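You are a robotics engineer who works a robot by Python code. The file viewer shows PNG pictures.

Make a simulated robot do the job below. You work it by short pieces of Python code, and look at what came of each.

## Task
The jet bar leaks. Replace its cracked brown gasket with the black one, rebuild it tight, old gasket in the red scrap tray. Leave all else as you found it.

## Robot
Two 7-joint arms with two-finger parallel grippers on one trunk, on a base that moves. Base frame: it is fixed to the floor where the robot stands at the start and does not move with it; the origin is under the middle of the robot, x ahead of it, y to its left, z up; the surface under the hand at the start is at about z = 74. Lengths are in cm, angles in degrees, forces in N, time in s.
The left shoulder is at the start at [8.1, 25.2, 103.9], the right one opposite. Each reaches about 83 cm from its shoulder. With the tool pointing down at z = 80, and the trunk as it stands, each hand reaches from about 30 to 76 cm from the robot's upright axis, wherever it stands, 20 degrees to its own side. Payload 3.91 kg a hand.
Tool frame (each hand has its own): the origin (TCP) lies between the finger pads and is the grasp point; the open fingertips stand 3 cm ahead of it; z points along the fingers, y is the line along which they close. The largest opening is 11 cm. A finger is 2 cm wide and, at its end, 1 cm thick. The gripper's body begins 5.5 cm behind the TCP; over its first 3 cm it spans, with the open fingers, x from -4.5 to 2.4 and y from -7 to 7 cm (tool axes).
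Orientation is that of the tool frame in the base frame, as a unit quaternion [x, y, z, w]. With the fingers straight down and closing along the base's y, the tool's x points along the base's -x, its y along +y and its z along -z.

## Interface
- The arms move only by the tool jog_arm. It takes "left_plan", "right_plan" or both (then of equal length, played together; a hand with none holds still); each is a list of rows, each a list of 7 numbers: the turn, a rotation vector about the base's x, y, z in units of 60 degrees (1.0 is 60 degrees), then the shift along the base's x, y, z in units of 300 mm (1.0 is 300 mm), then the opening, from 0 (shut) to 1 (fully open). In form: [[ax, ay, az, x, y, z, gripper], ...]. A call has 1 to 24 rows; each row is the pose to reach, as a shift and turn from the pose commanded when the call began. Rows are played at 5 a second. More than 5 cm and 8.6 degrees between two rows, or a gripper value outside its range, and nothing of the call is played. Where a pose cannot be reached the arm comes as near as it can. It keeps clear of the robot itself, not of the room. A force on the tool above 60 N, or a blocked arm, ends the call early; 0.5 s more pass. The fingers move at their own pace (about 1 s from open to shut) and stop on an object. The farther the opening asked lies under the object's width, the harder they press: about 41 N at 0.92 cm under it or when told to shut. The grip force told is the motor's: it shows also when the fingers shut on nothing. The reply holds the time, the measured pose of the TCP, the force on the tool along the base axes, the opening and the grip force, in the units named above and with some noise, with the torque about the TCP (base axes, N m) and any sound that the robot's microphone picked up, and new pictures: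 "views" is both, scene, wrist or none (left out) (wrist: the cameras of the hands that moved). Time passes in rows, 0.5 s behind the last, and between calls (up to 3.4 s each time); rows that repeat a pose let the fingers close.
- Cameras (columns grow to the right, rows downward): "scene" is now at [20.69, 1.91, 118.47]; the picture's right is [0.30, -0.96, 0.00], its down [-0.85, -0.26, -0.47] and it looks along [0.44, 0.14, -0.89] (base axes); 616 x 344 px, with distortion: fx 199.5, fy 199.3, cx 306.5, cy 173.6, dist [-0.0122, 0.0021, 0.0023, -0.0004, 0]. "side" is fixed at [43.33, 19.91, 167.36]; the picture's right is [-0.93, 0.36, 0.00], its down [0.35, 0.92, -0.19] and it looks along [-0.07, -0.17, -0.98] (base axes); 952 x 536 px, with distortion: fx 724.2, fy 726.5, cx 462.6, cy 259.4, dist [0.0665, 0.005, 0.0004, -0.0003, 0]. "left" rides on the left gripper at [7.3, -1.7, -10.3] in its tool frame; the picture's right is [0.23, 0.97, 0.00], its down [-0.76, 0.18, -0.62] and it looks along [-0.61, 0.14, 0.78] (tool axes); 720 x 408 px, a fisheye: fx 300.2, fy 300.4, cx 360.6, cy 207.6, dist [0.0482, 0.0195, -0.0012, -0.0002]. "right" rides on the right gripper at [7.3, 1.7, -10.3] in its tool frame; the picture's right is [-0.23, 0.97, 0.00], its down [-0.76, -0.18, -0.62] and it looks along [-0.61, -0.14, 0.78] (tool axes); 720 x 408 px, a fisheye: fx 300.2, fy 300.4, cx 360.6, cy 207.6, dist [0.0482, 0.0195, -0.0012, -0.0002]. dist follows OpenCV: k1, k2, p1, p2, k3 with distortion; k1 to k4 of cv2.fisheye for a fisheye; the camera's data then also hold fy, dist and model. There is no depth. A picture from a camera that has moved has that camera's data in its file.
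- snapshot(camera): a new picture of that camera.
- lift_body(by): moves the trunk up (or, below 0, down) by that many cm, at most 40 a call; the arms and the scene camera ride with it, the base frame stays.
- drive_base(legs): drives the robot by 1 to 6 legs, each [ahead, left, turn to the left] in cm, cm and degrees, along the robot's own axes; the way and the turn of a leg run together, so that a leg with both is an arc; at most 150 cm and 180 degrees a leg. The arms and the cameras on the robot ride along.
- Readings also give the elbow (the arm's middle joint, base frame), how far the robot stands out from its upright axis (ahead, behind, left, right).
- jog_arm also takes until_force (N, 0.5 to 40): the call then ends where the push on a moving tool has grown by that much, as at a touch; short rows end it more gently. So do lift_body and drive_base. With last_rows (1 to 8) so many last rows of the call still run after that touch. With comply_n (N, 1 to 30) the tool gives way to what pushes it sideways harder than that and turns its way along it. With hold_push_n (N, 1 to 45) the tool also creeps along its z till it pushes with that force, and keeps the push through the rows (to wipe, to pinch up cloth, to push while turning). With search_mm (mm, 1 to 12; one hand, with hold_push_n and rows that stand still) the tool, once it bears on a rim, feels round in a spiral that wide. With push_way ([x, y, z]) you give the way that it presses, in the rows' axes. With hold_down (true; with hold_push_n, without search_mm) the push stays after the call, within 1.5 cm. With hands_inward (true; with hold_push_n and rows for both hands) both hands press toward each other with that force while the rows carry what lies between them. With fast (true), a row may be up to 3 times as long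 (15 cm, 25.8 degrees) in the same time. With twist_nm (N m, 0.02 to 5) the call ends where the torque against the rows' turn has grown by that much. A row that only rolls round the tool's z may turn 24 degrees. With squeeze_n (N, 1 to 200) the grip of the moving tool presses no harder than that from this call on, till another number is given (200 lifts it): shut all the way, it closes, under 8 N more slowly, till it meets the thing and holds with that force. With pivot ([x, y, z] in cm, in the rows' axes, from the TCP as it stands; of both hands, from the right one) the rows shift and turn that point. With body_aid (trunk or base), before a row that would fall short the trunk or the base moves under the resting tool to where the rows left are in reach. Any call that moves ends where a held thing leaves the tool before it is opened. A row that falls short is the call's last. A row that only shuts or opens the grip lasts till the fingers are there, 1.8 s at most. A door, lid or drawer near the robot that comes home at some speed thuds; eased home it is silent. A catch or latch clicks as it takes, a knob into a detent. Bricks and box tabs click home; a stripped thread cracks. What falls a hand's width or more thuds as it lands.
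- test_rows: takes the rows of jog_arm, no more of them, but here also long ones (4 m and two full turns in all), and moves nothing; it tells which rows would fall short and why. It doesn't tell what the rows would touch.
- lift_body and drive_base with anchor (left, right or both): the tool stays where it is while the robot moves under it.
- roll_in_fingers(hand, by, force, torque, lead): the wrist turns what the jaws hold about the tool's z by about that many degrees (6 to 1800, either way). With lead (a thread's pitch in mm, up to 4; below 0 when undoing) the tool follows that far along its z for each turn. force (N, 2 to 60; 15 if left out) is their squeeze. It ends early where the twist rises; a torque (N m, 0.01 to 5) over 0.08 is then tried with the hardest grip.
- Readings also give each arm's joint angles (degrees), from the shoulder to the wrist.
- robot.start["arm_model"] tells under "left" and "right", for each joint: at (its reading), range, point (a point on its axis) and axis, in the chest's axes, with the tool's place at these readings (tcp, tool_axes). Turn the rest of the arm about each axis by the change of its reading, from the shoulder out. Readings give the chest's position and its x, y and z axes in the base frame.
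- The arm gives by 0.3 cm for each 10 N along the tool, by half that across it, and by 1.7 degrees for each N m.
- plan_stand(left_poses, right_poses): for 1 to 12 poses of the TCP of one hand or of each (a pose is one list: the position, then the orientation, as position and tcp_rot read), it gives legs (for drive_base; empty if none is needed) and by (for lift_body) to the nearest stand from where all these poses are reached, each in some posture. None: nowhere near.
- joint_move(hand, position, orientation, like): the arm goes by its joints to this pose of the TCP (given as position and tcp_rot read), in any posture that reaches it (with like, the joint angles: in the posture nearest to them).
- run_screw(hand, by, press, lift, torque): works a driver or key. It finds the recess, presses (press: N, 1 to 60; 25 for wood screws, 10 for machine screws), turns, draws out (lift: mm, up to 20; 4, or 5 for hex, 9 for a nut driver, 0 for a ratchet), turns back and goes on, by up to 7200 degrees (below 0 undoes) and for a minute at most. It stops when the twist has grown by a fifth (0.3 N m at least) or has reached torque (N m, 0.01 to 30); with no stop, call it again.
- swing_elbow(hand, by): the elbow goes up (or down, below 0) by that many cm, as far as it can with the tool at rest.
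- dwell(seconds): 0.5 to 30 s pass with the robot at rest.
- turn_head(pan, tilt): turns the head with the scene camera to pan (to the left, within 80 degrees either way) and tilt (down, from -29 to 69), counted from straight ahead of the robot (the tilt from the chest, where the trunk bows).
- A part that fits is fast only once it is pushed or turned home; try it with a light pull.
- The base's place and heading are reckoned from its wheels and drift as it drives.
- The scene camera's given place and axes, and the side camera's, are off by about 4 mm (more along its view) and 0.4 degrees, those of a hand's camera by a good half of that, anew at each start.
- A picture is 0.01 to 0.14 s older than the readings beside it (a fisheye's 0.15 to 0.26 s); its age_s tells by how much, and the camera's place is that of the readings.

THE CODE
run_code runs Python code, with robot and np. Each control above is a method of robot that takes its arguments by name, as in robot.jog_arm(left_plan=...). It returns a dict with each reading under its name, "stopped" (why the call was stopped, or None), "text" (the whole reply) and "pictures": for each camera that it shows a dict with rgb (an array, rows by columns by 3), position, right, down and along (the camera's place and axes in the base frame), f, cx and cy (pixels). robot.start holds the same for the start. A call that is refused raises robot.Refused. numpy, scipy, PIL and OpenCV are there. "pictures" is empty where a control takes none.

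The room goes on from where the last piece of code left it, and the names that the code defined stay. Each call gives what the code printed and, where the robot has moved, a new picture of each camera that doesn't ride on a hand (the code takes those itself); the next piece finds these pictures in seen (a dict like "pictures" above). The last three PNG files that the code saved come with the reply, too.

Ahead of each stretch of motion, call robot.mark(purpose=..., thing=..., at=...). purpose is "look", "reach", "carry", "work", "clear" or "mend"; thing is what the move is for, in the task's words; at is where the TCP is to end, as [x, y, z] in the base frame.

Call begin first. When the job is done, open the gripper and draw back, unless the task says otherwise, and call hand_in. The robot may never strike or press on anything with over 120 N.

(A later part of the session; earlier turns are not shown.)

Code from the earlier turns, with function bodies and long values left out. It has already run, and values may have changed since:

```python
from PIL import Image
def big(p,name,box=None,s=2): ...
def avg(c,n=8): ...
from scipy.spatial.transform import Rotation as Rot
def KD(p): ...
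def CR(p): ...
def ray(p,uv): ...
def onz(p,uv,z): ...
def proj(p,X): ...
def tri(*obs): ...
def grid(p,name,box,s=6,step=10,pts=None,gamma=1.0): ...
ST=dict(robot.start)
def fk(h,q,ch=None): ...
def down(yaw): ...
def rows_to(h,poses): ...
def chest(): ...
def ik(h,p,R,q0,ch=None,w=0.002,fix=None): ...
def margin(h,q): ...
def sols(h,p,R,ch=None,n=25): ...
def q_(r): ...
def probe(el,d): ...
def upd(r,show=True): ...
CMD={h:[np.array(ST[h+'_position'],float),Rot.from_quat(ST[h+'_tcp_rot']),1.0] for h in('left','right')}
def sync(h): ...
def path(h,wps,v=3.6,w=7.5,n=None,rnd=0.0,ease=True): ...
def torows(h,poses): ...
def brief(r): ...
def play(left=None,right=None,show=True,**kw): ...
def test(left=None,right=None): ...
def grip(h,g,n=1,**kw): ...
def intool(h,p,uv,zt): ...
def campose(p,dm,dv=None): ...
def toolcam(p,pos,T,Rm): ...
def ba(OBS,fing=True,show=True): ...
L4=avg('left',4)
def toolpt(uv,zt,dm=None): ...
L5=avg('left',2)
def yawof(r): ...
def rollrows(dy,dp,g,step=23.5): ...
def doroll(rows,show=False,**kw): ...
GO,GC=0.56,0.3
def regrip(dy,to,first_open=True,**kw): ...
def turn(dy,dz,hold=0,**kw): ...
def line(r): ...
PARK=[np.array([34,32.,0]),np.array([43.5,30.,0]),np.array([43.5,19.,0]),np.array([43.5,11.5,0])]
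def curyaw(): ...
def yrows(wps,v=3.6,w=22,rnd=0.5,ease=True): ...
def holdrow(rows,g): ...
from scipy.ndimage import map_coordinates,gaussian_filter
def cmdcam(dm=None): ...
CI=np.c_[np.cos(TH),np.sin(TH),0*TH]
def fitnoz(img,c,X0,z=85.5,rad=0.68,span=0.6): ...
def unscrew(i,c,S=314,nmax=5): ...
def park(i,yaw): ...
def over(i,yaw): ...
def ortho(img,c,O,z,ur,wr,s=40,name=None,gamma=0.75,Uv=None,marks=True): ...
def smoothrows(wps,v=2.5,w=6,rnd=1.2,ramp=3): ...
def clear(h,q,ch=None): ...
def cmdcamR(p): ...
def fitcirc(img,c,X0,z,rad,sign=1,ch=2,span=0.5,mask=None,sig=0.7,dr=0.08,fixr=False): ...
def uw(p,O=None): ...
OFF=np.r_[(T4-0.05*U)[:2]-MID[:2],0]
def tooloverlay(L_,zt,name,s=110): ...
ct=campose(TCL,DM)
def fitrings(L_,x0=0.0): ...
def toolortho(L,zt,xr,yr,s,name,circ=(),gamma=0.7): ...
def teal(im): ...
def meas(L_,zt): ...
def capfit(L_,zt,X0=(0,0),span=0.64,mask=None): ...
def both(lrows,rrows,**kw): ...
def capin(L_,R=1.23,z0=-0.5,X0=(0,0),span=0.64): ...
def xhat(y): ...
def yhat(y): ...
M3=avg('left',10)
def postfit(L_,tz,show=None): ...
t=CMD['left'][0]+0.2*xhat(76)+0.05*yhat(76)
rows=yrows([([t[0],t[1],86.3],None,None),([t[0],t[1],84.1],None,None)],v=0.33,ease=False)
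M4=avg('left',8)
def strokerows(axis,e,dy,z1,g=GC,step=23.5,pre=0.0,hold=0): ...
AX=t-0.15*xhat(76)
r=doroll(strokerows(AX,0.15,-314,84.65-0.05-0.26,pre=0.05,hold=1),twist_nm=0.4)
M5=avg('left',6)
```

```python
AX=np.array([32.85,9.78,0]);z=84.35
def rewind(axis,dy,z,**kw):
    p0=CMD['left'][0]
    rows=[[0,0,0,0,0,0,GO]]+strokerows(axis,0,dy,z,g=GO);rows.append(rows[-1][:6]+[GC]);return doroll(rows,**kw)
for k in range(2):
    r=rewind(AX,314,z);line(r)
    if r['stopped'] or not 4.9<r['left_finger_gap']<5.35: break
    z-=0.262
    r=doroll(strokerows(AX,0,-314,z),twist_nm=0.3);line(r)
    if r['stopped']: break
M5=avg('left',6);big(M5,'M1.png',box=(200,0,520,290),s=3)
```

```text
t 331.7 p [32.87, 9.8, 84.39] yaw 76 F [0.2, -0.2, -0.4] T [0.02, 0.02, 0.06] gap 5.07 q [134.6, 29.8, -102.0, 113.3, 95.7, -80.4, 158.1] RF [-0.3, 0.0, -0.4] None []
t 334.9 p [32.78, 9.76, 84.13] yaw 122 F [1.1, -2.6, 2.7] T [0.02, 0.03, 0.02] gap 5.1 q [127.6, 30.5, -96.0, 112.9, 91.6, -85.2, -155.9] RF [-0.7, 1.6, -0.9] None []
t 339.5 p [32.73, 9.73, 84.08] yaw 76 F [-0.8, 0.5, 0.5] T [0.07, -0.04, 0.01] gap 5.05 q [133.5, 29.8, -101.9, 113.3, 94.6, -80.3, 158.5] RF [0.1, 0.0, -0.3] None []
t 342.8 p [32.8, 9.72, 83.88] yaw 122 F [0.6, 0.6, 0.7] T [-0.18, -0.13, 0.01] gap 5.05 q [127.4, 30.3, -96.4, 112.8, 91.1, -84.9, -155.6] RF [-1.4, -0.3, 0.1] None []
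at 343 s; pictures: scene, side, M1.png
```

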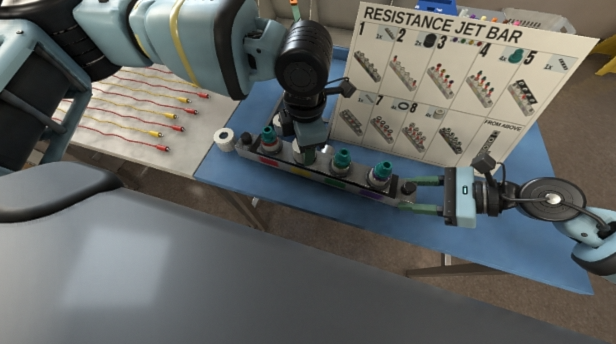

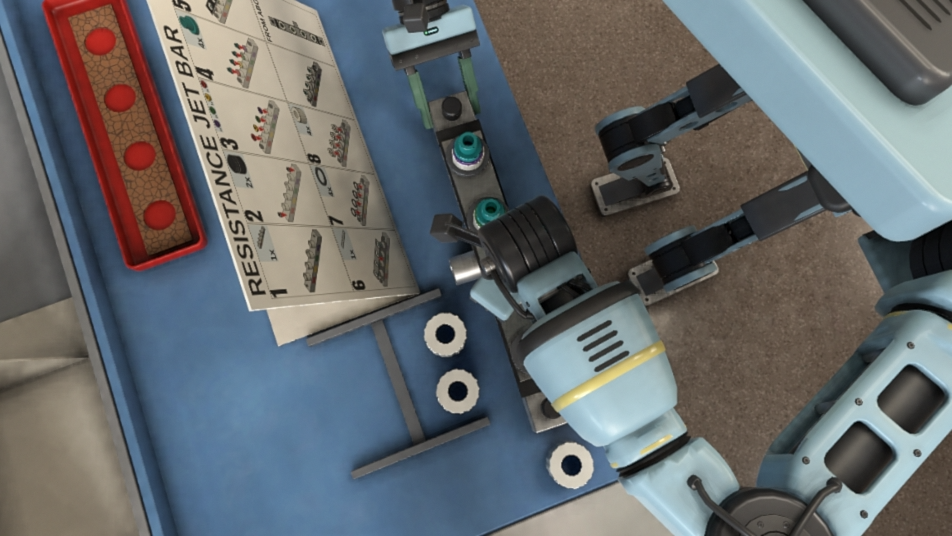

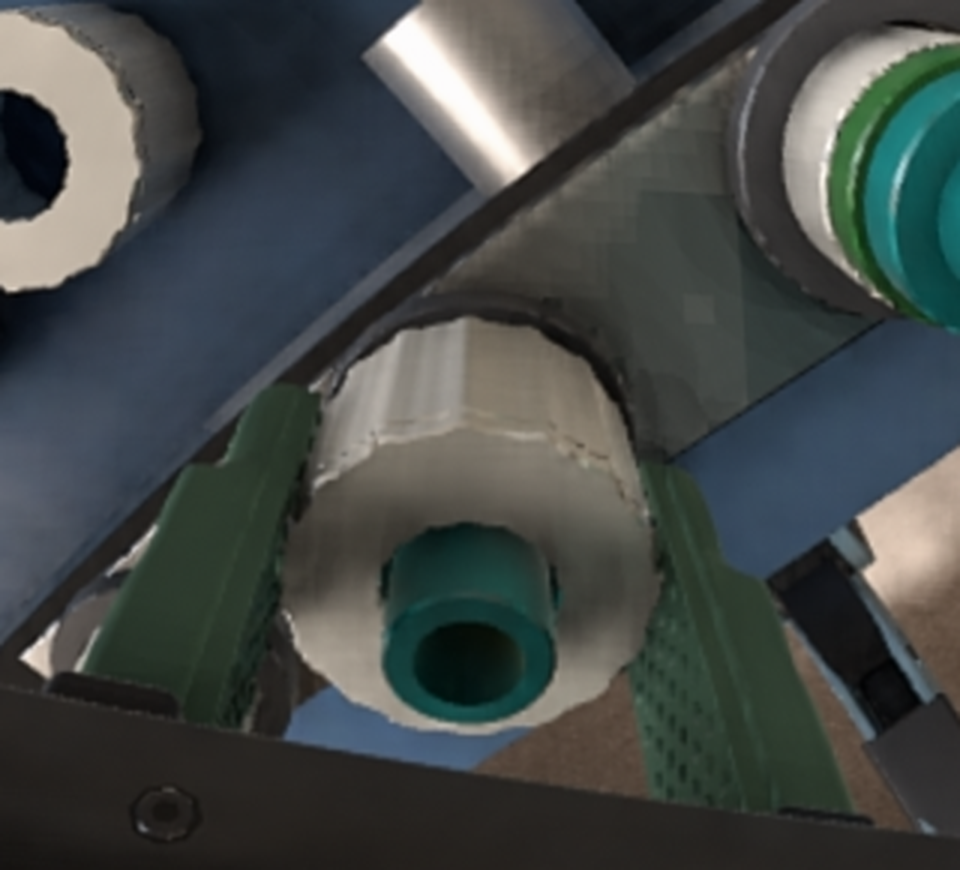

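```python
r=rewind(AX,314,z,squeeze_n=18);line(r);print(r['left_grip_force'])
z0=z;rows=strokerows(AX,0,-314,z-0.262,step=14);print(len(rows))
r=doroll(rows,twist_nm=0.25);line(r);print(r['text'])
M6=avg('left',6);big(M6,'M1.png',box=(200,0,520,290),s=3)
```

```text
t 347.3 p [32.88, 9.75, 83.91] yaw 76 F [0.4, 0.8, -0.1] T [0.0, 0.02, 0.0] gap 5.14 q [132.2, 30.1, -101.5, 113.2, 93.7, -80.4, 158.0] RF [-0.3, 0.1, -0.3] None []
15.5
24
t=350.3 stopped=stopped in row 13 (left hand): the torque grew by the amount asked; the commanded pose is now the measured one
left p=[32.85, 9.8, 83.86] yaw=-70.0 z=[-0.002, 0.001, -1.0] F=[2.4, -3.0, -0.8] T=[0.08, -0.16, -0.24] gap=5.15 grip=16.7 q=[129.9, 30.3, -98.6, 112.9, 92.9, -83.0, 12.2]
right p=[31.36, -16.47, 77.96] yaw=-93.3 z=[0.046, 0.819, -0.572] F=[-1.5, 0.6, 0.6] T=[-0.28, -0.09, -0.29] gap=5.39 grip=41.6 q=[99.9, 65.4, -88.7, 117.1, -59.9, 36.8, -62.7]
left joints allow a turn about the tool's z of: [180.0, -160.0]
stopped in row 13 (left hand): the torque grew by the amount asked; the commanded pose is now the measured one
t 350.3 p [32.85, 9.8, 83.86] yaw -70 F [2.4, -3.0, -0.8] T [0.08, -0.16, -0.24] gap 5.15 q [129.9, 30.3, -98.6, 112.9, 92.9, -83.0, 12.2] RF [-1.5, 0.6, 0.6] stopped in row 13 (left hand): the torque grew by the amount asked; the commanded pose is now the measured one []
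clock: 350.3
left_position: [32.85, 9.8, 83.86]
left_tcp_rot: [0.574, 0.819, 0.0, -0.001]
left_contact_force: [2.4, -3.0, -0.8]
left_torque: [0.08, -0.16, -0.24]
left_finger_gap: 5.15
left_grip_force: 16.7
left_joint angles: [129.9, 30.3, -98.6, 112.9, 92.9, -83.0, 12.2]
left_elbow: [25.89, 39.5, 106.39]
right_position: [31.36, -16.47, 77.96]
right_tcp_rot: [0.645, 0.609, 0.336, -0.318]
right_contact_force: [-1.5, 0.6, 0.6]
right_torque: [-0.28, -0.09, -0.29]
right_finger_gap: 5.39
right_grip_force: 41.6
right_joint angles: [99.9, 65.4, -88.7, 117.1, -59.9, 36.8, -62.7]
right_elbow: [10.27, -53.96, 96.93]
left joints allow a turn about the tool's z of: [180.0, -160.0]
trunk travel left (down, up): [-29.7, 21.7]
robot x, y, heading: [-12.57, 0.74, -0.4]
stands out: [51.5, 31.6, 45.8, 61.0]
chest position: [-6.1, 0.24, 104.78]
chest axes: [[0.8312, -0.0032, -0.556], [0.0039, 1.0, 0.0001], [0.556, -0.0022, 0.8312]]
head pan, tilt: [17.2, 62.3]
stopped in row 13 (left hand): the torque grew by the amount asked; the commanded pose is now the measured one
at 350 s; pictures: scene, side, M1.png
```

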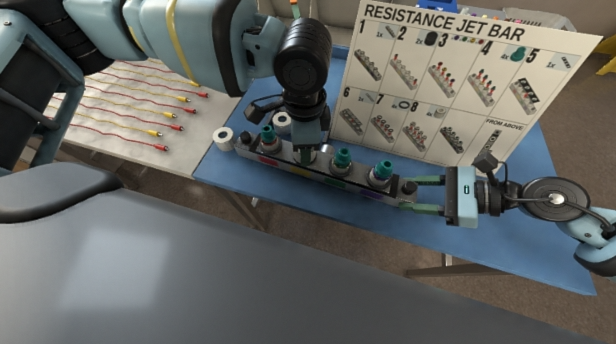

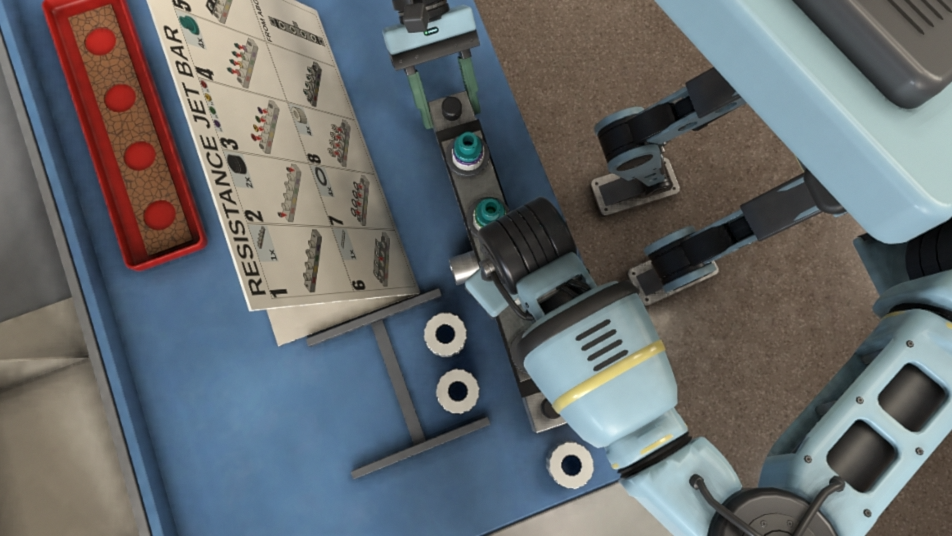

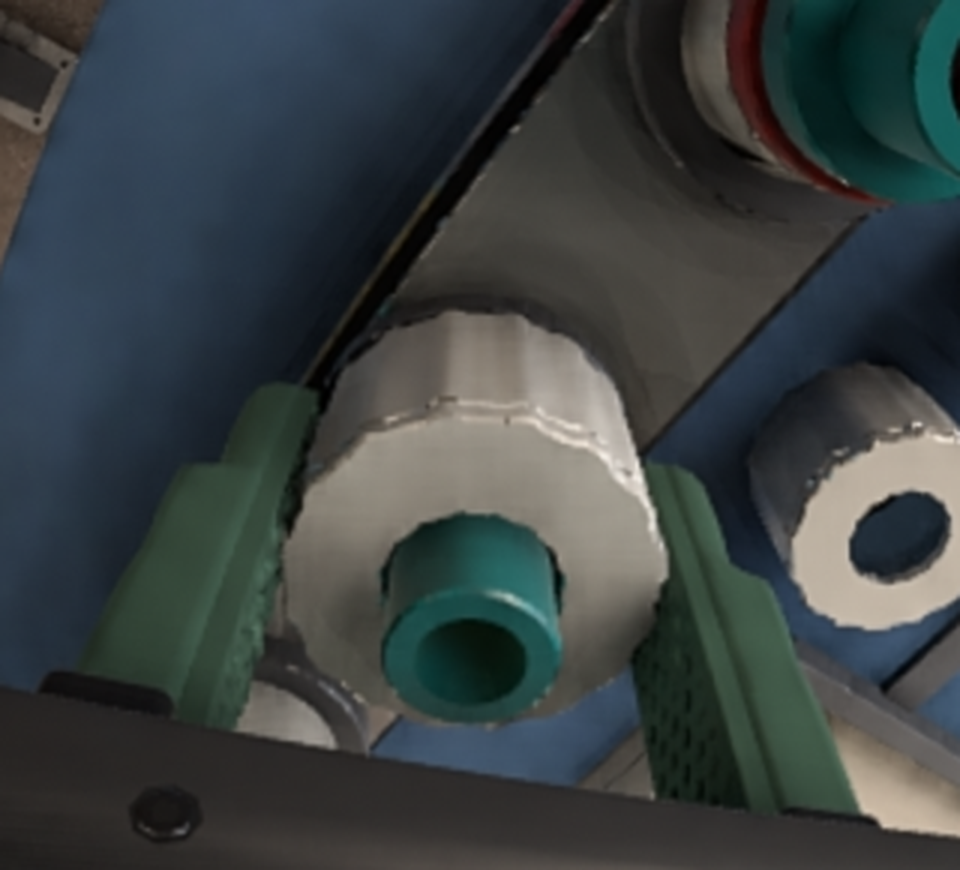

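```python
rows=[[0,0,0,0,0,0,GC]]+[[0,0,float(-a/60),0,0,0,GC] for a in np.arange(2.5,31,2.5)]
y0=curyaw();r=doroll(rows,twist_nm=0.7,squeeze_n=200);line(r);print(y0,curyaw())
M7=avg('left',6)
Image.fromarray(np.hstack([x['rgb'][80:280,260:460] for x in (L4,M6,M7)])).resize((1800,600),Image.LANCZOS).save('m.png')
```

```text
t=352.0 stopped=stopped in row 5 (left hand): the torque grew by the amount asked; the commanded pose is now the measured one
left p=[32.84, 9.8, 83.85] yaw=-75.6 z=[0.0, 0.0, -1.0] F=[-0.8, -1.3, 1.1] T=[0.13, 0.12, -0.21] gap=5.11 grip=39.3 q=[129.5, 30.3, -98.1, 112.9, 92.6, -83.3, 6.7]
right p=[31.36, -16.47, 77.96] yaw=-93.3 z=[0.046, 0.819, -0.572] F=[-0.8, 0.3, 0.2] T=[0.13, 0.0, 0.15] gap=5.39 grip=41.1 q=[99.9, 65.5, -88.7, 117.1, -59.8, 36.9, -62.8]
left joints allow a turn about the tool's z of: [180.0, -160.0]
stopped in row 5 (left hand): the torque grew by the amount asked; the commanded pose is now the measured one
t 352.0 p [32.84, 9.8, 83.85] yaw -76 F [-0.8, -1.3, 1.1] T [0.13, 0.12, -0.21] gap 5.11 q [129.5, 30.3, -98.1, 112.9, 92.6, -83.3, 6.7] RF [-0.8, 0.3, 0.2] stopped in row 5 (left hand): the torque grew by the amount asked; the commanded pose is now the measured one []
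-70.04969271444703 -75.6193042356476
at 352 s; pictures: scene, side, m.png
```

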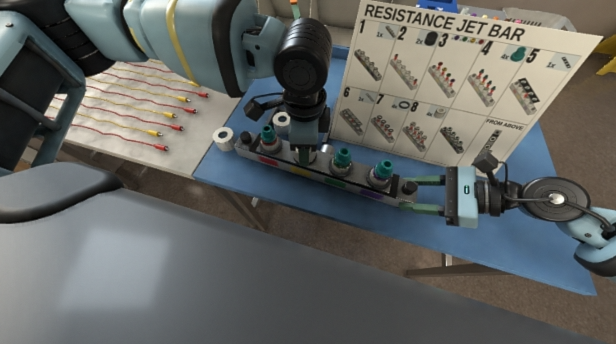

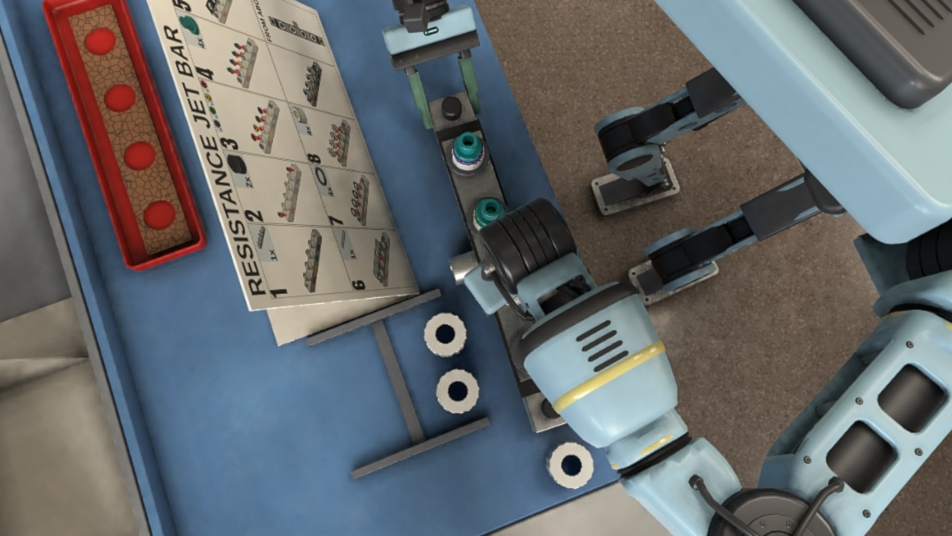

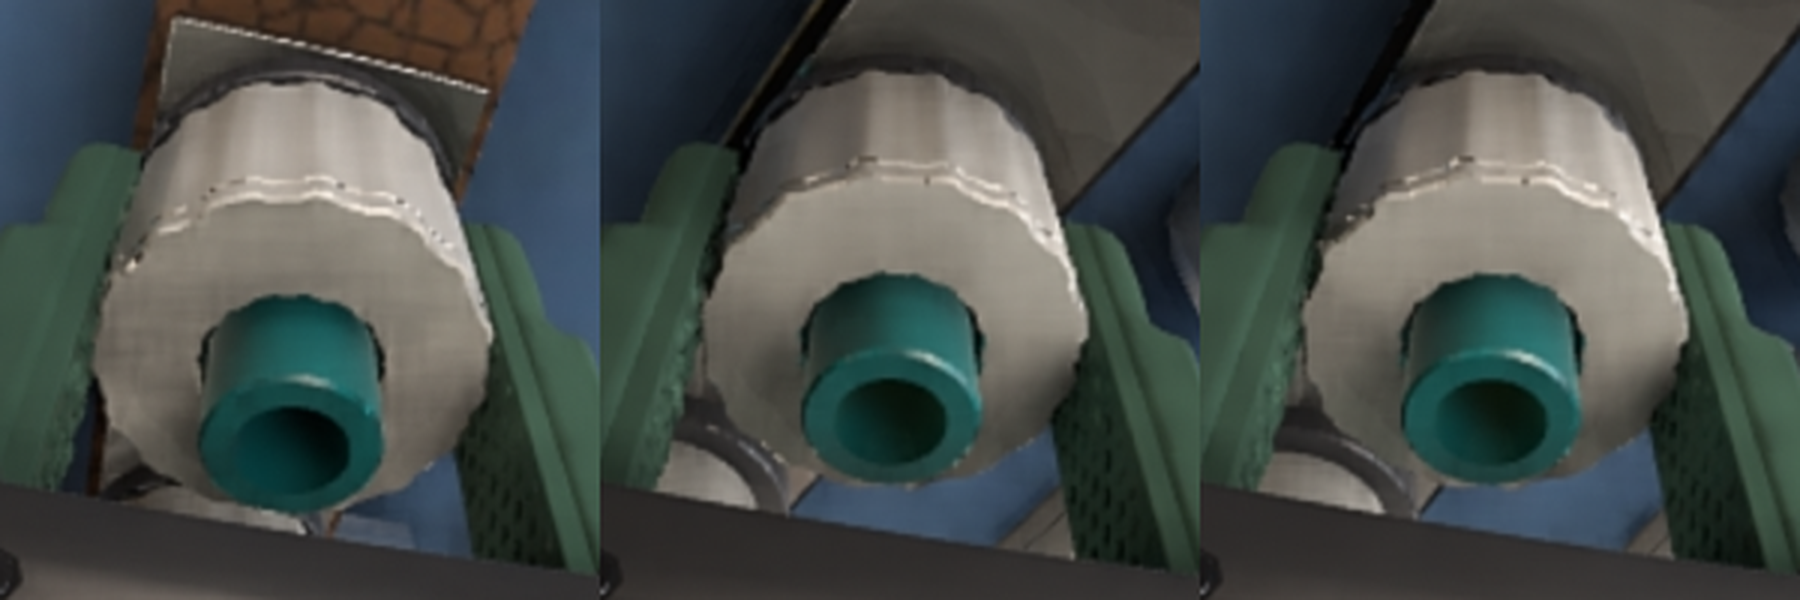

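```python
def protr(L_,tz):
    zt=tz-85.5
    a=fitcirc(teal(L_['rgb']),ct,[0,0],zt,1.11,sign=-1,ch=0,span=0.4,mask=CI[:,0]<0.0,fixr=True,dr=0.05)
    b=fitcirc(L_['rgb'],ct,a[:2],zt,0.69,sign=1,ch=1,span=0.16,dr=0.05)
    # cap top plane: near edge of the hole, centred on the nozzle's axis
    G=gaussian_filter(L_['rgb'][...,0].astype(float),0.6);ci=CI[CI[:,0]>0.6];best=[]
    for h in np.arange(0.2,2.2,0.005):
        C=np.array([b[0],b[1],zt+h]);v=lambda r_:(lambda uv:map_coordinates(G,[uv[:,1],uv[:,0]],order=1))(proj(ct,C+r_*ci))
        best.append((np.mean(v(1.23+0.04)-v(1.23-0.04)),h))
    return a,b,max(best)
for nm,L_,tz in(('L4',L4,83.3),('L5',L5,83.3),('M4',M4,84.65),('M5',M5,83.87),('M6',M6,83.85),('M7',M7,83.85)):
    print(nm,*protr(L_,tz))
```

```text
L4 [-0.075  0.043 -2.2    1.144  0.995] [-0.118  0.069 -2.2    0.714  0.44 ] (np.float64(56.104902912688765), np.float64(1.6100000000000012))
L5 [-0.065  0.049 -2.2    1.127  0.936] [-0.113  0.066 -2.2    0.714  0.487] (np.float64(56.51517670075128), np.float64(1.6000000000000012))
M4 [-0.184 -0.007 -0.85   1.15   0.838] [-0.281  0.025 -0.85   0.702  0.895] (np.float64(34.55173964171854), np.float64(0.6200000000000003))
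M5 [-0.093  0.033 -1.63   1.112  0.998] [-0.204  0.02  -1.63   0.698  0.548] (np.float64(26.05590510282065), np.float64(1.440000000000001))
M6 [-0.074  0.033 -1.65   1.108  0.955] [-0.145  0.059 -1.65   0.714  0.537] (np.float64(57.36768726212746), np.float64(1.6300000000000012))
M7 [-0.082  0.04  -1.65   1.135  0.971] [-0.152  0.063 -1.65   0.714  0.515] (np.float64(59.98686590215293), np.float64(1.6350000000000013))
at 352 s; pictures: none, as the robot has not moved
```

```python
def fetch(i,yaw,run=True):
    p=CMD['left'][0].copy();y0=curyaw();g=PARK[i]+OFF+[0,0,77.6];dy=yaw-y0
    d=np.linalg.norm((g-p)[:2]);a=p+(g-p)*0.45;b=p+(g-p)*0.9
    wps=[([p[0],p[1],89.6],y0+dy*0.17,0.68),([a[0],a[1],90.6],y0+dy*0.48,None),([b[0],b[1],87.5],y0+dy*0.8,None),([g[0],g[1],82.5],yaw,0.66),(g,yaw,0.58)]
    return g,wps
def execfetch(i,yaw,w=8.4,v=3.0):
    robot.mark(purpose='clear',thing='cap nut, screwed tight',at=[float(x) for x in CMD['left'][0][:2]]+[89.6])
    r=doroll([[0,0,0,0,0,0,0.6]],squeeze_n=200)
    g,wps=fetch(i,yaw)
    robot.mark(purpose='reach',thing='cap nut %d'%(i+1),at=[float(x) for x in g])
    rows=smoothrows(wps,v=v,w=w,rnd=0.9,ramp=1);rows+=[holdrow(rows,GC)]
    return doroll(rows)
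g,wps=fetch(2,74)
rows=smoothrows(wps,v=3.0,w=8.4,rnd=0.9,ramp=1);A=np.array(rows);print(len(rows))
print(np.round(np.c_[A[:,3:6]*30+CMD['left'][0],A[:,2]*60+curyaw(),np.diff(np.r_[0,A[:,2]*60])],1))
print(robot.test_rows(left_plan=rows)['text'])
```

```text
21
[[ 32.8   9.8  84.8 -71.5   4.1]
 [ 32.8   9.8  86.6 -63.4   8.2]
 [ 32.9   9.8  88.4 -55.2   8.2]
 [ 33.3  10.2  89.5 -47.    8.2]
 [ 34.   10.9  89.8 -38.9   8.2]
 [ 34.9  11.6  90.  -30.7   8.2]
 [ 35.7  12.4  90.2 -22.5   8.2]
 [ 36.6  13.1  90.4 -14.4   8.2]
 [ 37.4  13.9  90.5  -6.2   8.2]
 [ 38.2  14.6  90.2   2.    8.2]
 [ 39.1  15.4  89.7  10.1   8.2]
 [ 39.9  16.1  89.2  18.3   8.2]
 [ 40.7  16.8  88.6  26.5   8.2]
 [ 41.5  17.6  88.1  34.6   8.2]
 [ 42.3  18.2  87.4  42.8   8.2]
 [ 42.7  18.6  86.3  51.    8.2]
 [ 43.   18.9  85.   59.1   8.2]
 [ 43.3  19.2  83.6  67.2   8.1]
 [ 43.5  19.3  81.7  72.6   5.3]
 [ 43.6  19.4  79.1  74.    1.4]
 [ 43.6  19.4  77.6  74.    0. ]]
every row is in reach
at 352 s; pictures: scene, side
```

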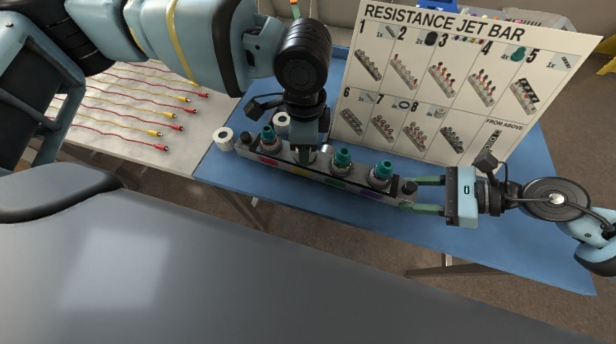

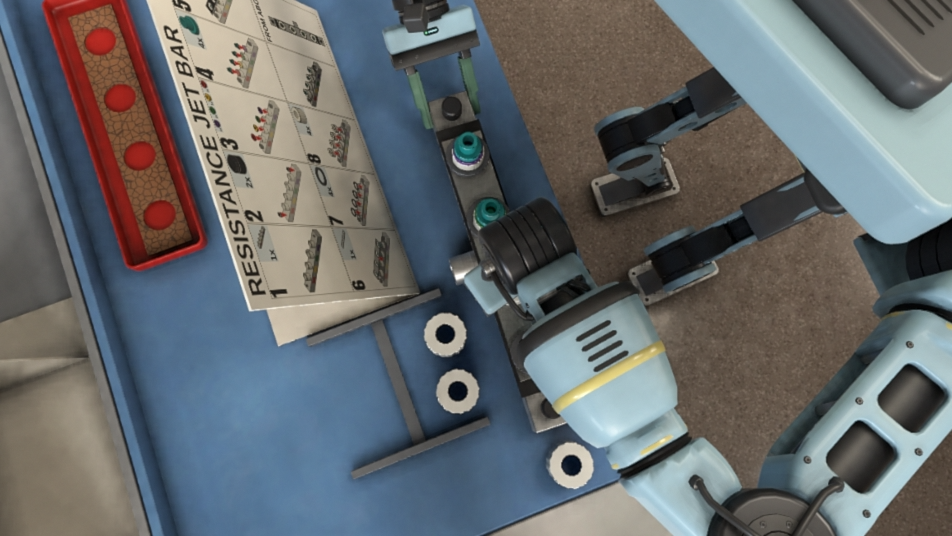

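```python
CMD['left'][1]=down(curyaw())
r=execfetch(2,74);line(r);print(Rot.from_quat(r['left_tcp_rot']).as_matrix()[:,2],CMD['left'][0])
M8=avg('left',8);e3=capin(M8);print(e3);big(M8,'M1.png',box=(200,0,520,290),s=3)
```

```text
t 357.7 p [43.49, 19.46, 77.55] yaw 75 F [-0.6, -0.9, -0.8] T [-0.02, 0.02, 0.02] gap 5.04 q [127.0, 35.5, -106.9, 91.9, 92.0, -75.0, 130.8] RF [0.1, -0.2, -0.3] None []
[ 0.003  0.002 -1.   ] [43.565 19.374 77.6  ]
[ 0.177 -0.028 -0.607  0.99 ]
at 358 s; pictures: scene, side, M1.png
```

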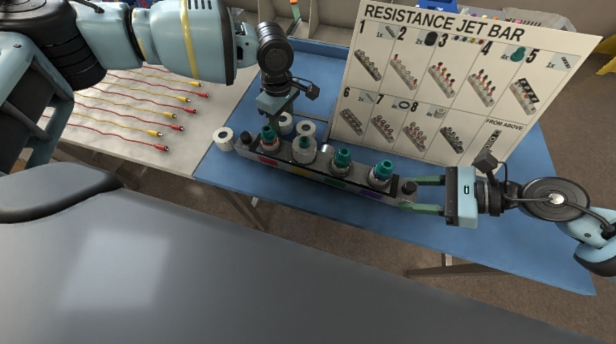

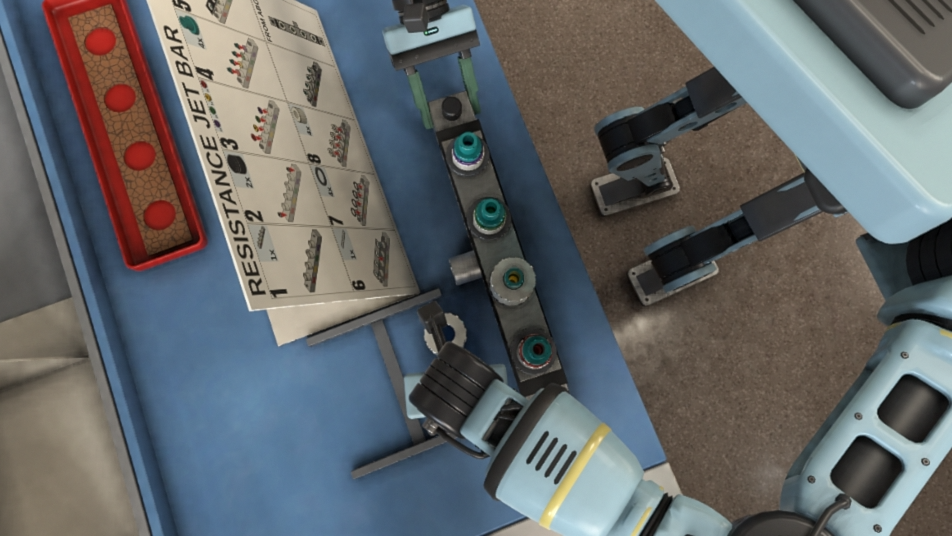

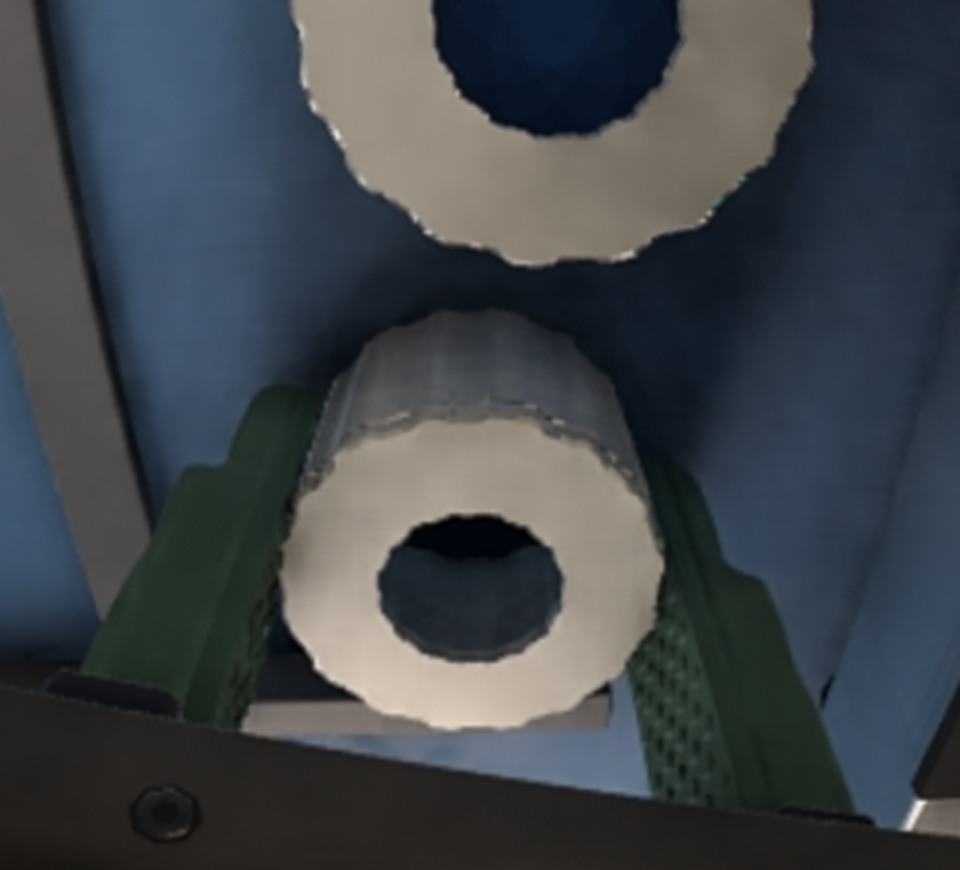

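```python
def carrycap(i,axis,e,yaw,zend=86.7,f=0.5):
    t=axis+e*xhat(yaw);p=CMD['left'][0].copy();y0=curyaw()
    robot.mark(purpose='carry',thing='cap nut %d, onto its post'%(i+1),at=[float(t[0]),float(t[1]),84.65])
    m=p*(1-f)+t*f
    rows=smoothrows([([p[0],p[1],84.5],None,None),([m[0]+1,m[1],91.2],(y0+yaw)/2,None),([t[0],t[1],91.0],yaw,None),([t[0],t[1],zend],yaw,None)],v=3.0,w=7,rnd=0.7,ramp=3)
    return rows
AX=np.array([32.335,1.13,0]);e=-0.15
rows=carrycap(2,AX,e,68,f=0.42);print(np.round(np.array(rows)[:,3:6]*30+CMD['left'][0],1))
r=doroll(rows);line(r)
M9=avg('left',10);o=postfit(M9,r['left_position'][2]*0.5+86.6*0.5,True);print(capin(M9))
```

```text
[[43.6 19.4 78.3]
 [43.6 19.4 79.8]
 [43.6 19.4 82. ]
 [43.3 18.8 84.6]
 [42.4 17.1 86.5]
 [41.4 15.  88.3]
 [40.4 13.  90.1]
 [39.1 10.8 91.1]
 [37.5  8.4 91.1]
 [35.8  6.1 91.1]
 [34.1  3.7 91. ]
 [32.7  1.8 90.5]
 [32.4  1.3 88.9]
 [32.4  1.3 87.4]
 [32.4  1.3 86.7]]
t 361.1 p [32.36, 1.28, 86.57] yaw 69 F [-0.4, -1.2, -1.2] T [0.0, 0.01, 0.01] gap 5.03 q [136.5, 15.5, -100.5, 104.3, 100.3, -80.0, 155.7] RF [-0.2, 1.5, -0.8] None []
noz [0.134 0.069 1.085 1.129 0.857]
ring [ 0.237 -0.036  6.535  2.737  0.465]
neck [-0.294 -0.021  6.535  2.049  0.577]
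[ 0.181 -0.014 -0.609  0.983]
at 361 s; pictures: scene, side, o1.png, o2.png
```

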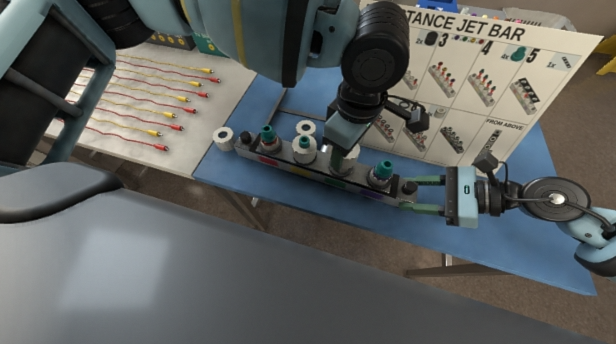

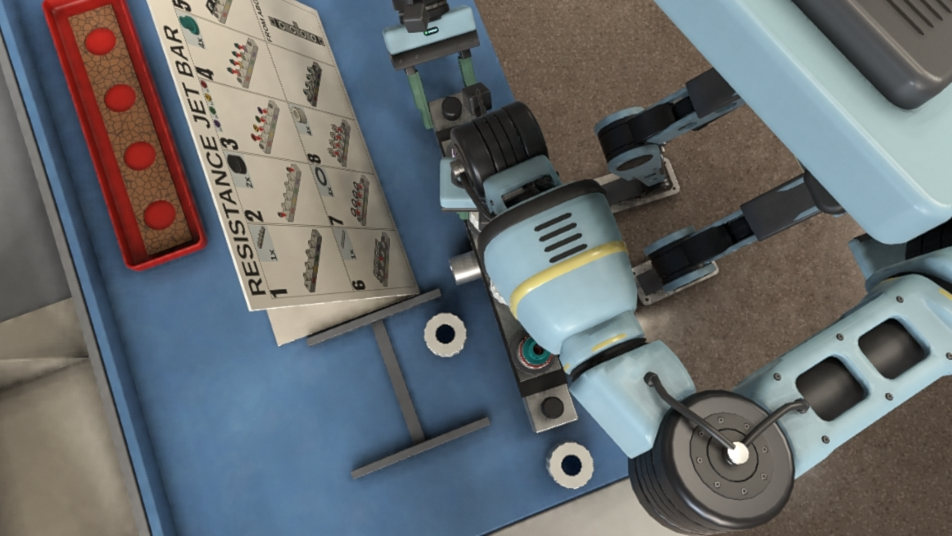

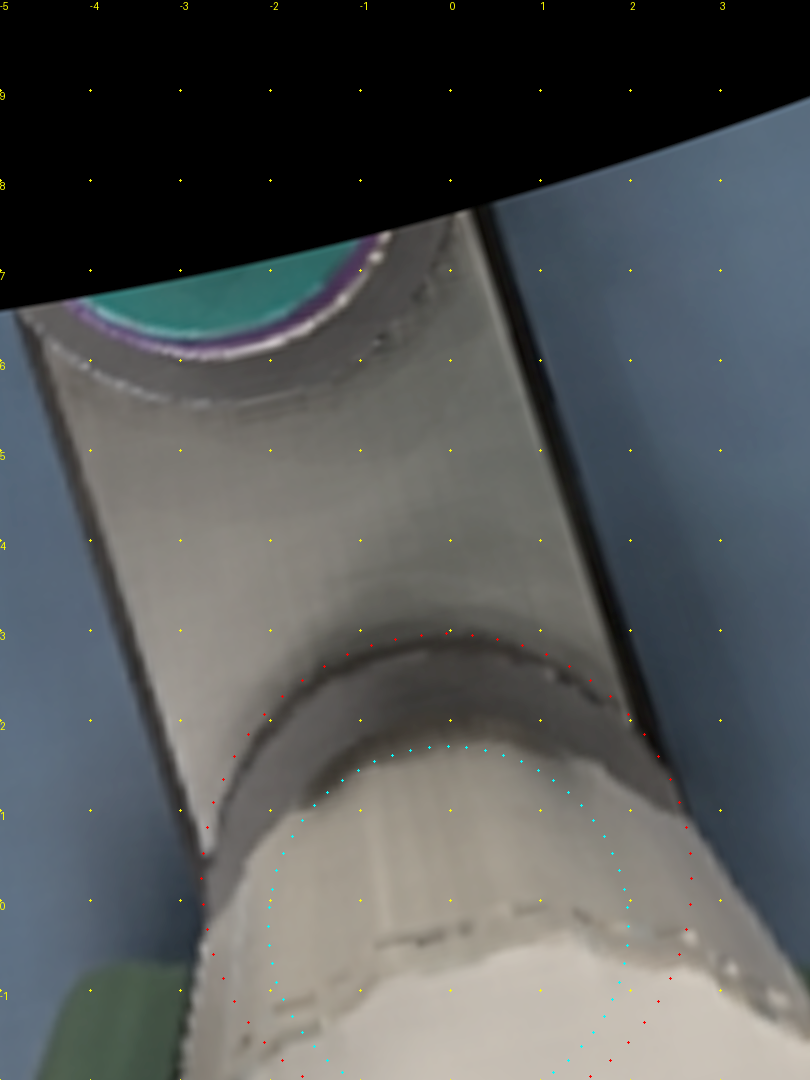

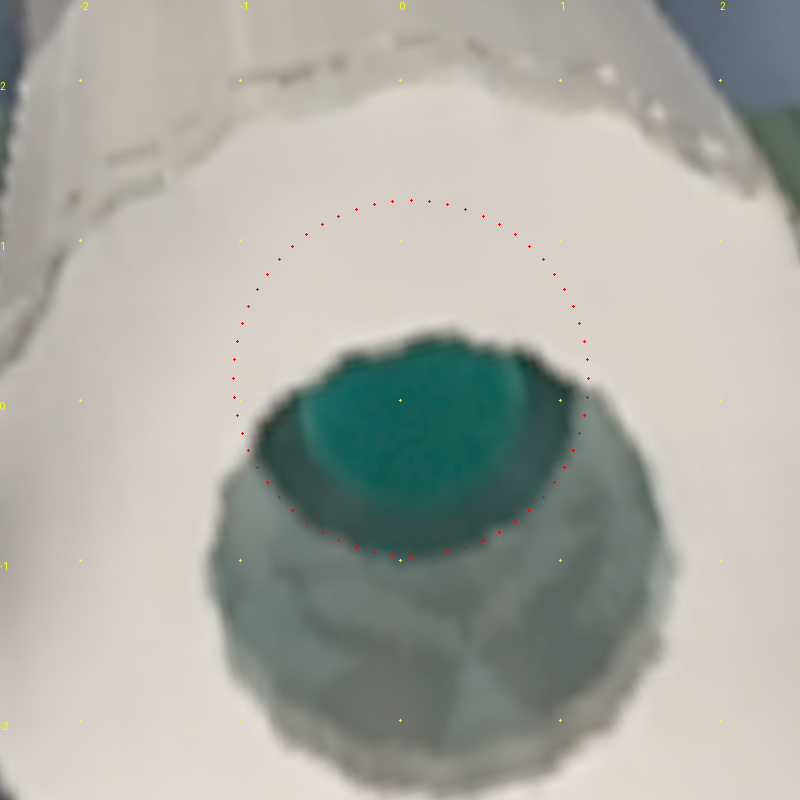

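```python
def seat(dx,dy):
    y=curyaw();t=CMD['left'][0]+dx*xhat(y)+dy*yhat(y)
    rows=yrows([([t[0],t[1],86.3],None,None),([t[0],t[1],84.1],None,None)],v=0.33,ease=False)
    r=doroll(rows,until_force=3)
    CMD['left'][0][:2]=t[:2];CMD['left'][1]=down(y)
    return r,t,y
def rundown(i,AX,e,z):
    robot.mark(purpose='work',thing='cap nut %d: screw it on'%(i+1),at=[float(AX[0]),float(AX[1]),83.8])
    z=z-0.05-0.262
    r=doroll(strokerows(AX,e,-314,z,pre=0.05),twist_nm=0.4);line(r)
    if r['stopped'] or r['left_contact_force'][2]>5: return False,AX,z
    AX=AX+0.012*np.array(r['left_contact_force'])*[1,1,0];z+=0.02
    for k in range(2):
        r=rewind(AX,314,z);line(r)
        if r['stopped'] or not 4.9<r['left_finger_gap']<5.35: return False,AX,z
        z-=0.262
        r=doroll(strokerows(AX,0,-314,z),twist_nm=0.3);line(r)
        if r['stopped']: return False,AX,z
    return True,AX,z
r,t,y=seat(-0.05,0.05);line(r)
if r['stopped'] and 84.4<r['left_position'][2]<84.9:
    AX=t-e*xhat(y);AX[2]=0
    ok,AX,z=rundown(2,AX,e,CMD['left'][0][2]);print(ok,AX,z)
Ma=avg('left',6);big(Ma,'M1.png',box=(200,0,520,290),s=3);print(*protr(Ma,ST['left_position'][2]))
```

```text
t=363.2 stopped=stopped in row 8 (left hand): the force on the tool changed by as much as was asked; the commanded pose now lies on the row's line, as far along as the tool got
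left p=[32.32, 1.23, 84.64] yaw=68.7 z=[-0.002, -0.001, -1.0] F=[0.1, 0.0, 0.6] T=[0.05, 0.03, 0.02] gap=5.03 grip=41.0 q=[134.6, 15.3, -102.7, 104.4, 98.1, -78.0, 156.0]
right p=[31.36, -16.47, 77.96] yaw=-93.2 z=[0.044, 0.82, -0.571] F=[0.1, 0.1, -0.1] T=[-0.21, -0.11, -0.27] gap=5.39 grip=41.4 q=[99.4, 65.2, -88.8, 116.7, -59.7, 36.7, -63.3]
left joints allow a turn about the tool's z of: [320.0, -30.0]
stopped in row 8 (left hand): the force on the tool changed by as much as was asked; the commanded pose now lies on the row's line, as far along as the tool got
t 363.2 p [32.32, 1.23, 84.64] yaw 69 F [0.1, 0.0, 0.6] T [0.05, 0.03, 0.02] gap 5.03 q [134.6, 15.3, -102.7, 104.4, 98.1, -78.0, 156.0] RF [0.1, 0.1, -0.1] stopped in row 8 (left hand): the force on the tool changed by as much as was asked; the commanded pose now lies on the row's line, as far along as the tool got []
t 366.4 p [32.29, 1.28, 84.33] yaw 114 F [-0.6, 0.2, 2.0] T [0.03, 0.04, 0.02] gap 5.03 q [126.4, 16.4, -94.7, 104.5, 91.8, -85.4, -157.6] RF [-0.3, 0.4, 0.2] None []
t 370.5 p [32.28, 1.17, 84.35] yaw 69 F [-0.8, 0.7, -0.2] T [0.01, -0.01, 0.04] gap 5.13 q [134.1, 15.0, -102.3, 104.3, 97.6, -78.4, 156.6] RF [-0.6, 0.4, -1.3] None []
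t 373.7 p [32.28, 1.18, 84.06] yaw 114 F [3.1, -1.7, -0.1] T [0.05, 0.08, 0.06] gap 5.13 q [126.5, 16.1, -95.2, 104.2, 91.7, -85.0, -157.4] RF [-0.2, 0.2, -0.1] None []
t 377.9 p [32.24, 1.21, 84.05] yaw 69 F [0.1, 1.4, -0.5] T [-0.04, -0.04, 0.04] gap 5.04 q [132.3, 15.2, -101.6, 104.3, 96.0, -79.0, 156.8] RF [-0.1, 1.1, 0.1] None []
t 381.3 p [32.3, 1.11, 83.82] yaw 114 F [0.3, 2.9, 0.3] T [-0.18, -0.02, -0.07] gap 5.04 q [126.5, 15.9, -95.6, 104.1, 91.6, -84.7, -157.3] RF [-0.4, -0.5, -0.4] None []
True [32.3    1.197  0.   ] 83.824
[-0.109  0.033 -1.68   1.098  0.998] [-0.207  0.034 -1.68   0.707  0.587] (np.float64(29.581140098011353), np.float64(1.465000000000001))
at 381 s; pictures: scene, side, M1.png
```

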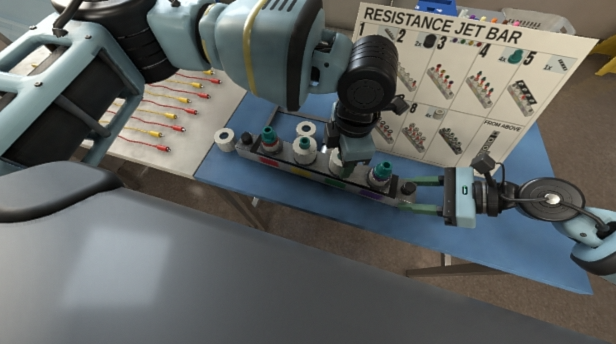

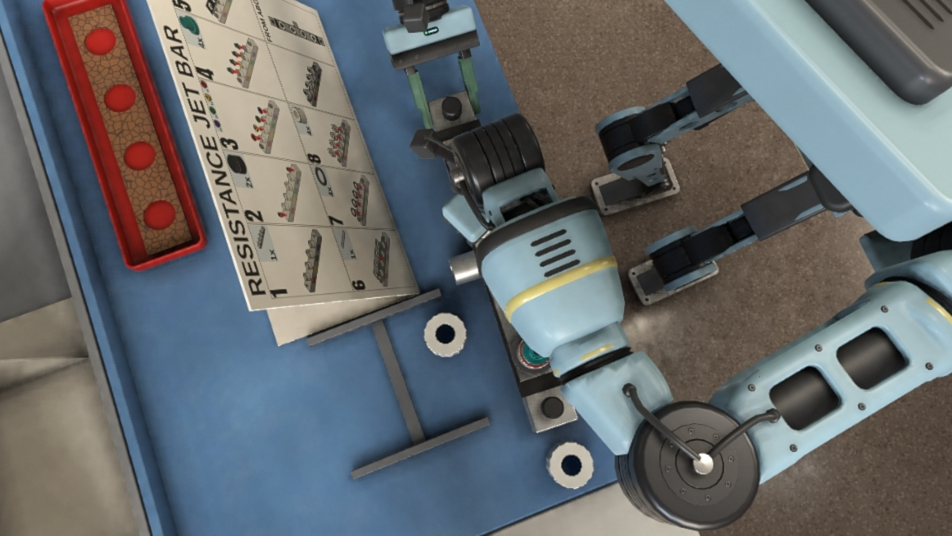

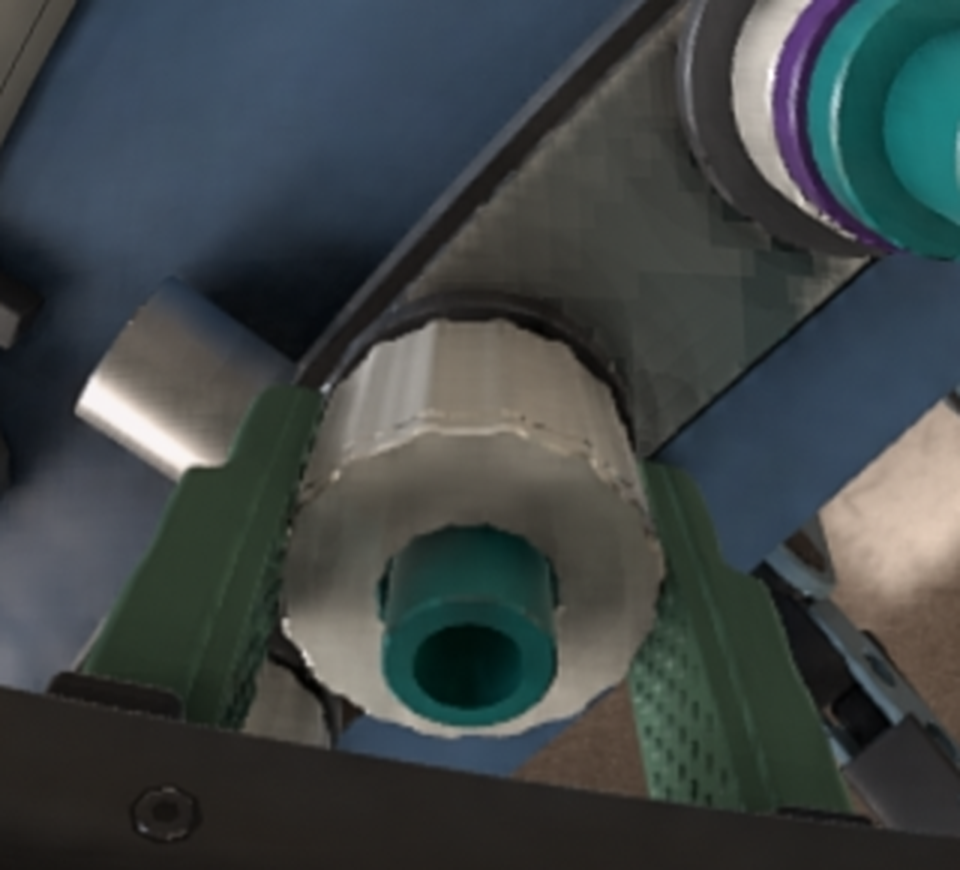

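```python
def finish(AX,z):
    r=rewind(AX,314,z,squeeze_n=18);line(r)
    if r['stopped'] or not 4.9<r['left_finger_gap']<5.35: return False
    y0=curyaw()
    r=upd(robot.jog_arm(left_plan=strokerows(AX,0,-314,z-0.262,step=14),twist_nm=0.25),False);line(r)
    if not r['stopped']:
        CMD['left'][0]=np.array([AX[0],AX[1],z-0.262]);CMD['left'][1]=down(y0-314);return False
    sync('left');y1=curyaw();print('seated after',y0-y1)
    rows=[[0,0,0,0,0,0,GC]]+[[0,0,float(-a/60),0,0,0,GC] for a in np.arange(2.5,31,2.5)]
    r=upd(robot.jog_arm(left_plan=rows,twist_nm=0.7,squeeze_n=200),False);line(r);sync('left');print('nip',y1-curyaw())
    return bool(r['stopped'])
print(finish(AX,z))
Mb=avg('left',8);big(Mb,'M1.png',box=(200,0,520,290),s=3);print(*protr(Mb,ST['left_position'][2]));print(Rot.from_quat(ST['left_tcp_rot']).as_matrix()[:,2])
```

```text
t 385.8 p [32.31, 1.34, 83.75] yaw 69 F [0.2, 0.1, 0.6] T [-0.02, 0.11, -0.01] gap 5.14 q [132.5, 15.3, -101.6, 104.4, 96.2, -79.0, 156.7] RF [-0.6, -0.2, 0.3] None []
t 388.8 p [32.35, 1.25, 83.65] yaw -78 F [-0.2, 0.9, 0.4] T [-0.15, -0.03, -0.14] gap 5.02 q [128.8, 15.9, -97.7, 104.4, 93.2, -82.7, 9.9] RF [-0.5, 0.0, -0.8] stopped in row 13 (left hand): the torque grew by the amount asked; the commanded pose is now the measured one []
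seated after 146.23217833922797
t 390.7 p [32.34, 1.25, 83.65] yaw -87 F [0.5, 2.4, -0.1] T [-0.49, 0.34, -0.4] gap 4.97 q [128.3, 15.9, -97.2, 104.4, 92.9, -83.2, 1.6] RF [-0.3, -0.5, 0.7] stopped in row 6 (left hand): the torque grew by the amount asked; the commanded pose is now the measured one []
nip 8.36516961173784
True
[-0.082  0.035 -1.85   1.11   0.989] [-0.137  0.071 -1.85   0.696  0.515] (np.float64(70.15315518032018), np.float64(1.5750000000000013))
[ 0.001  0.001 -1.   ]
at 391 s; pictures: scene, side, M1.png
```

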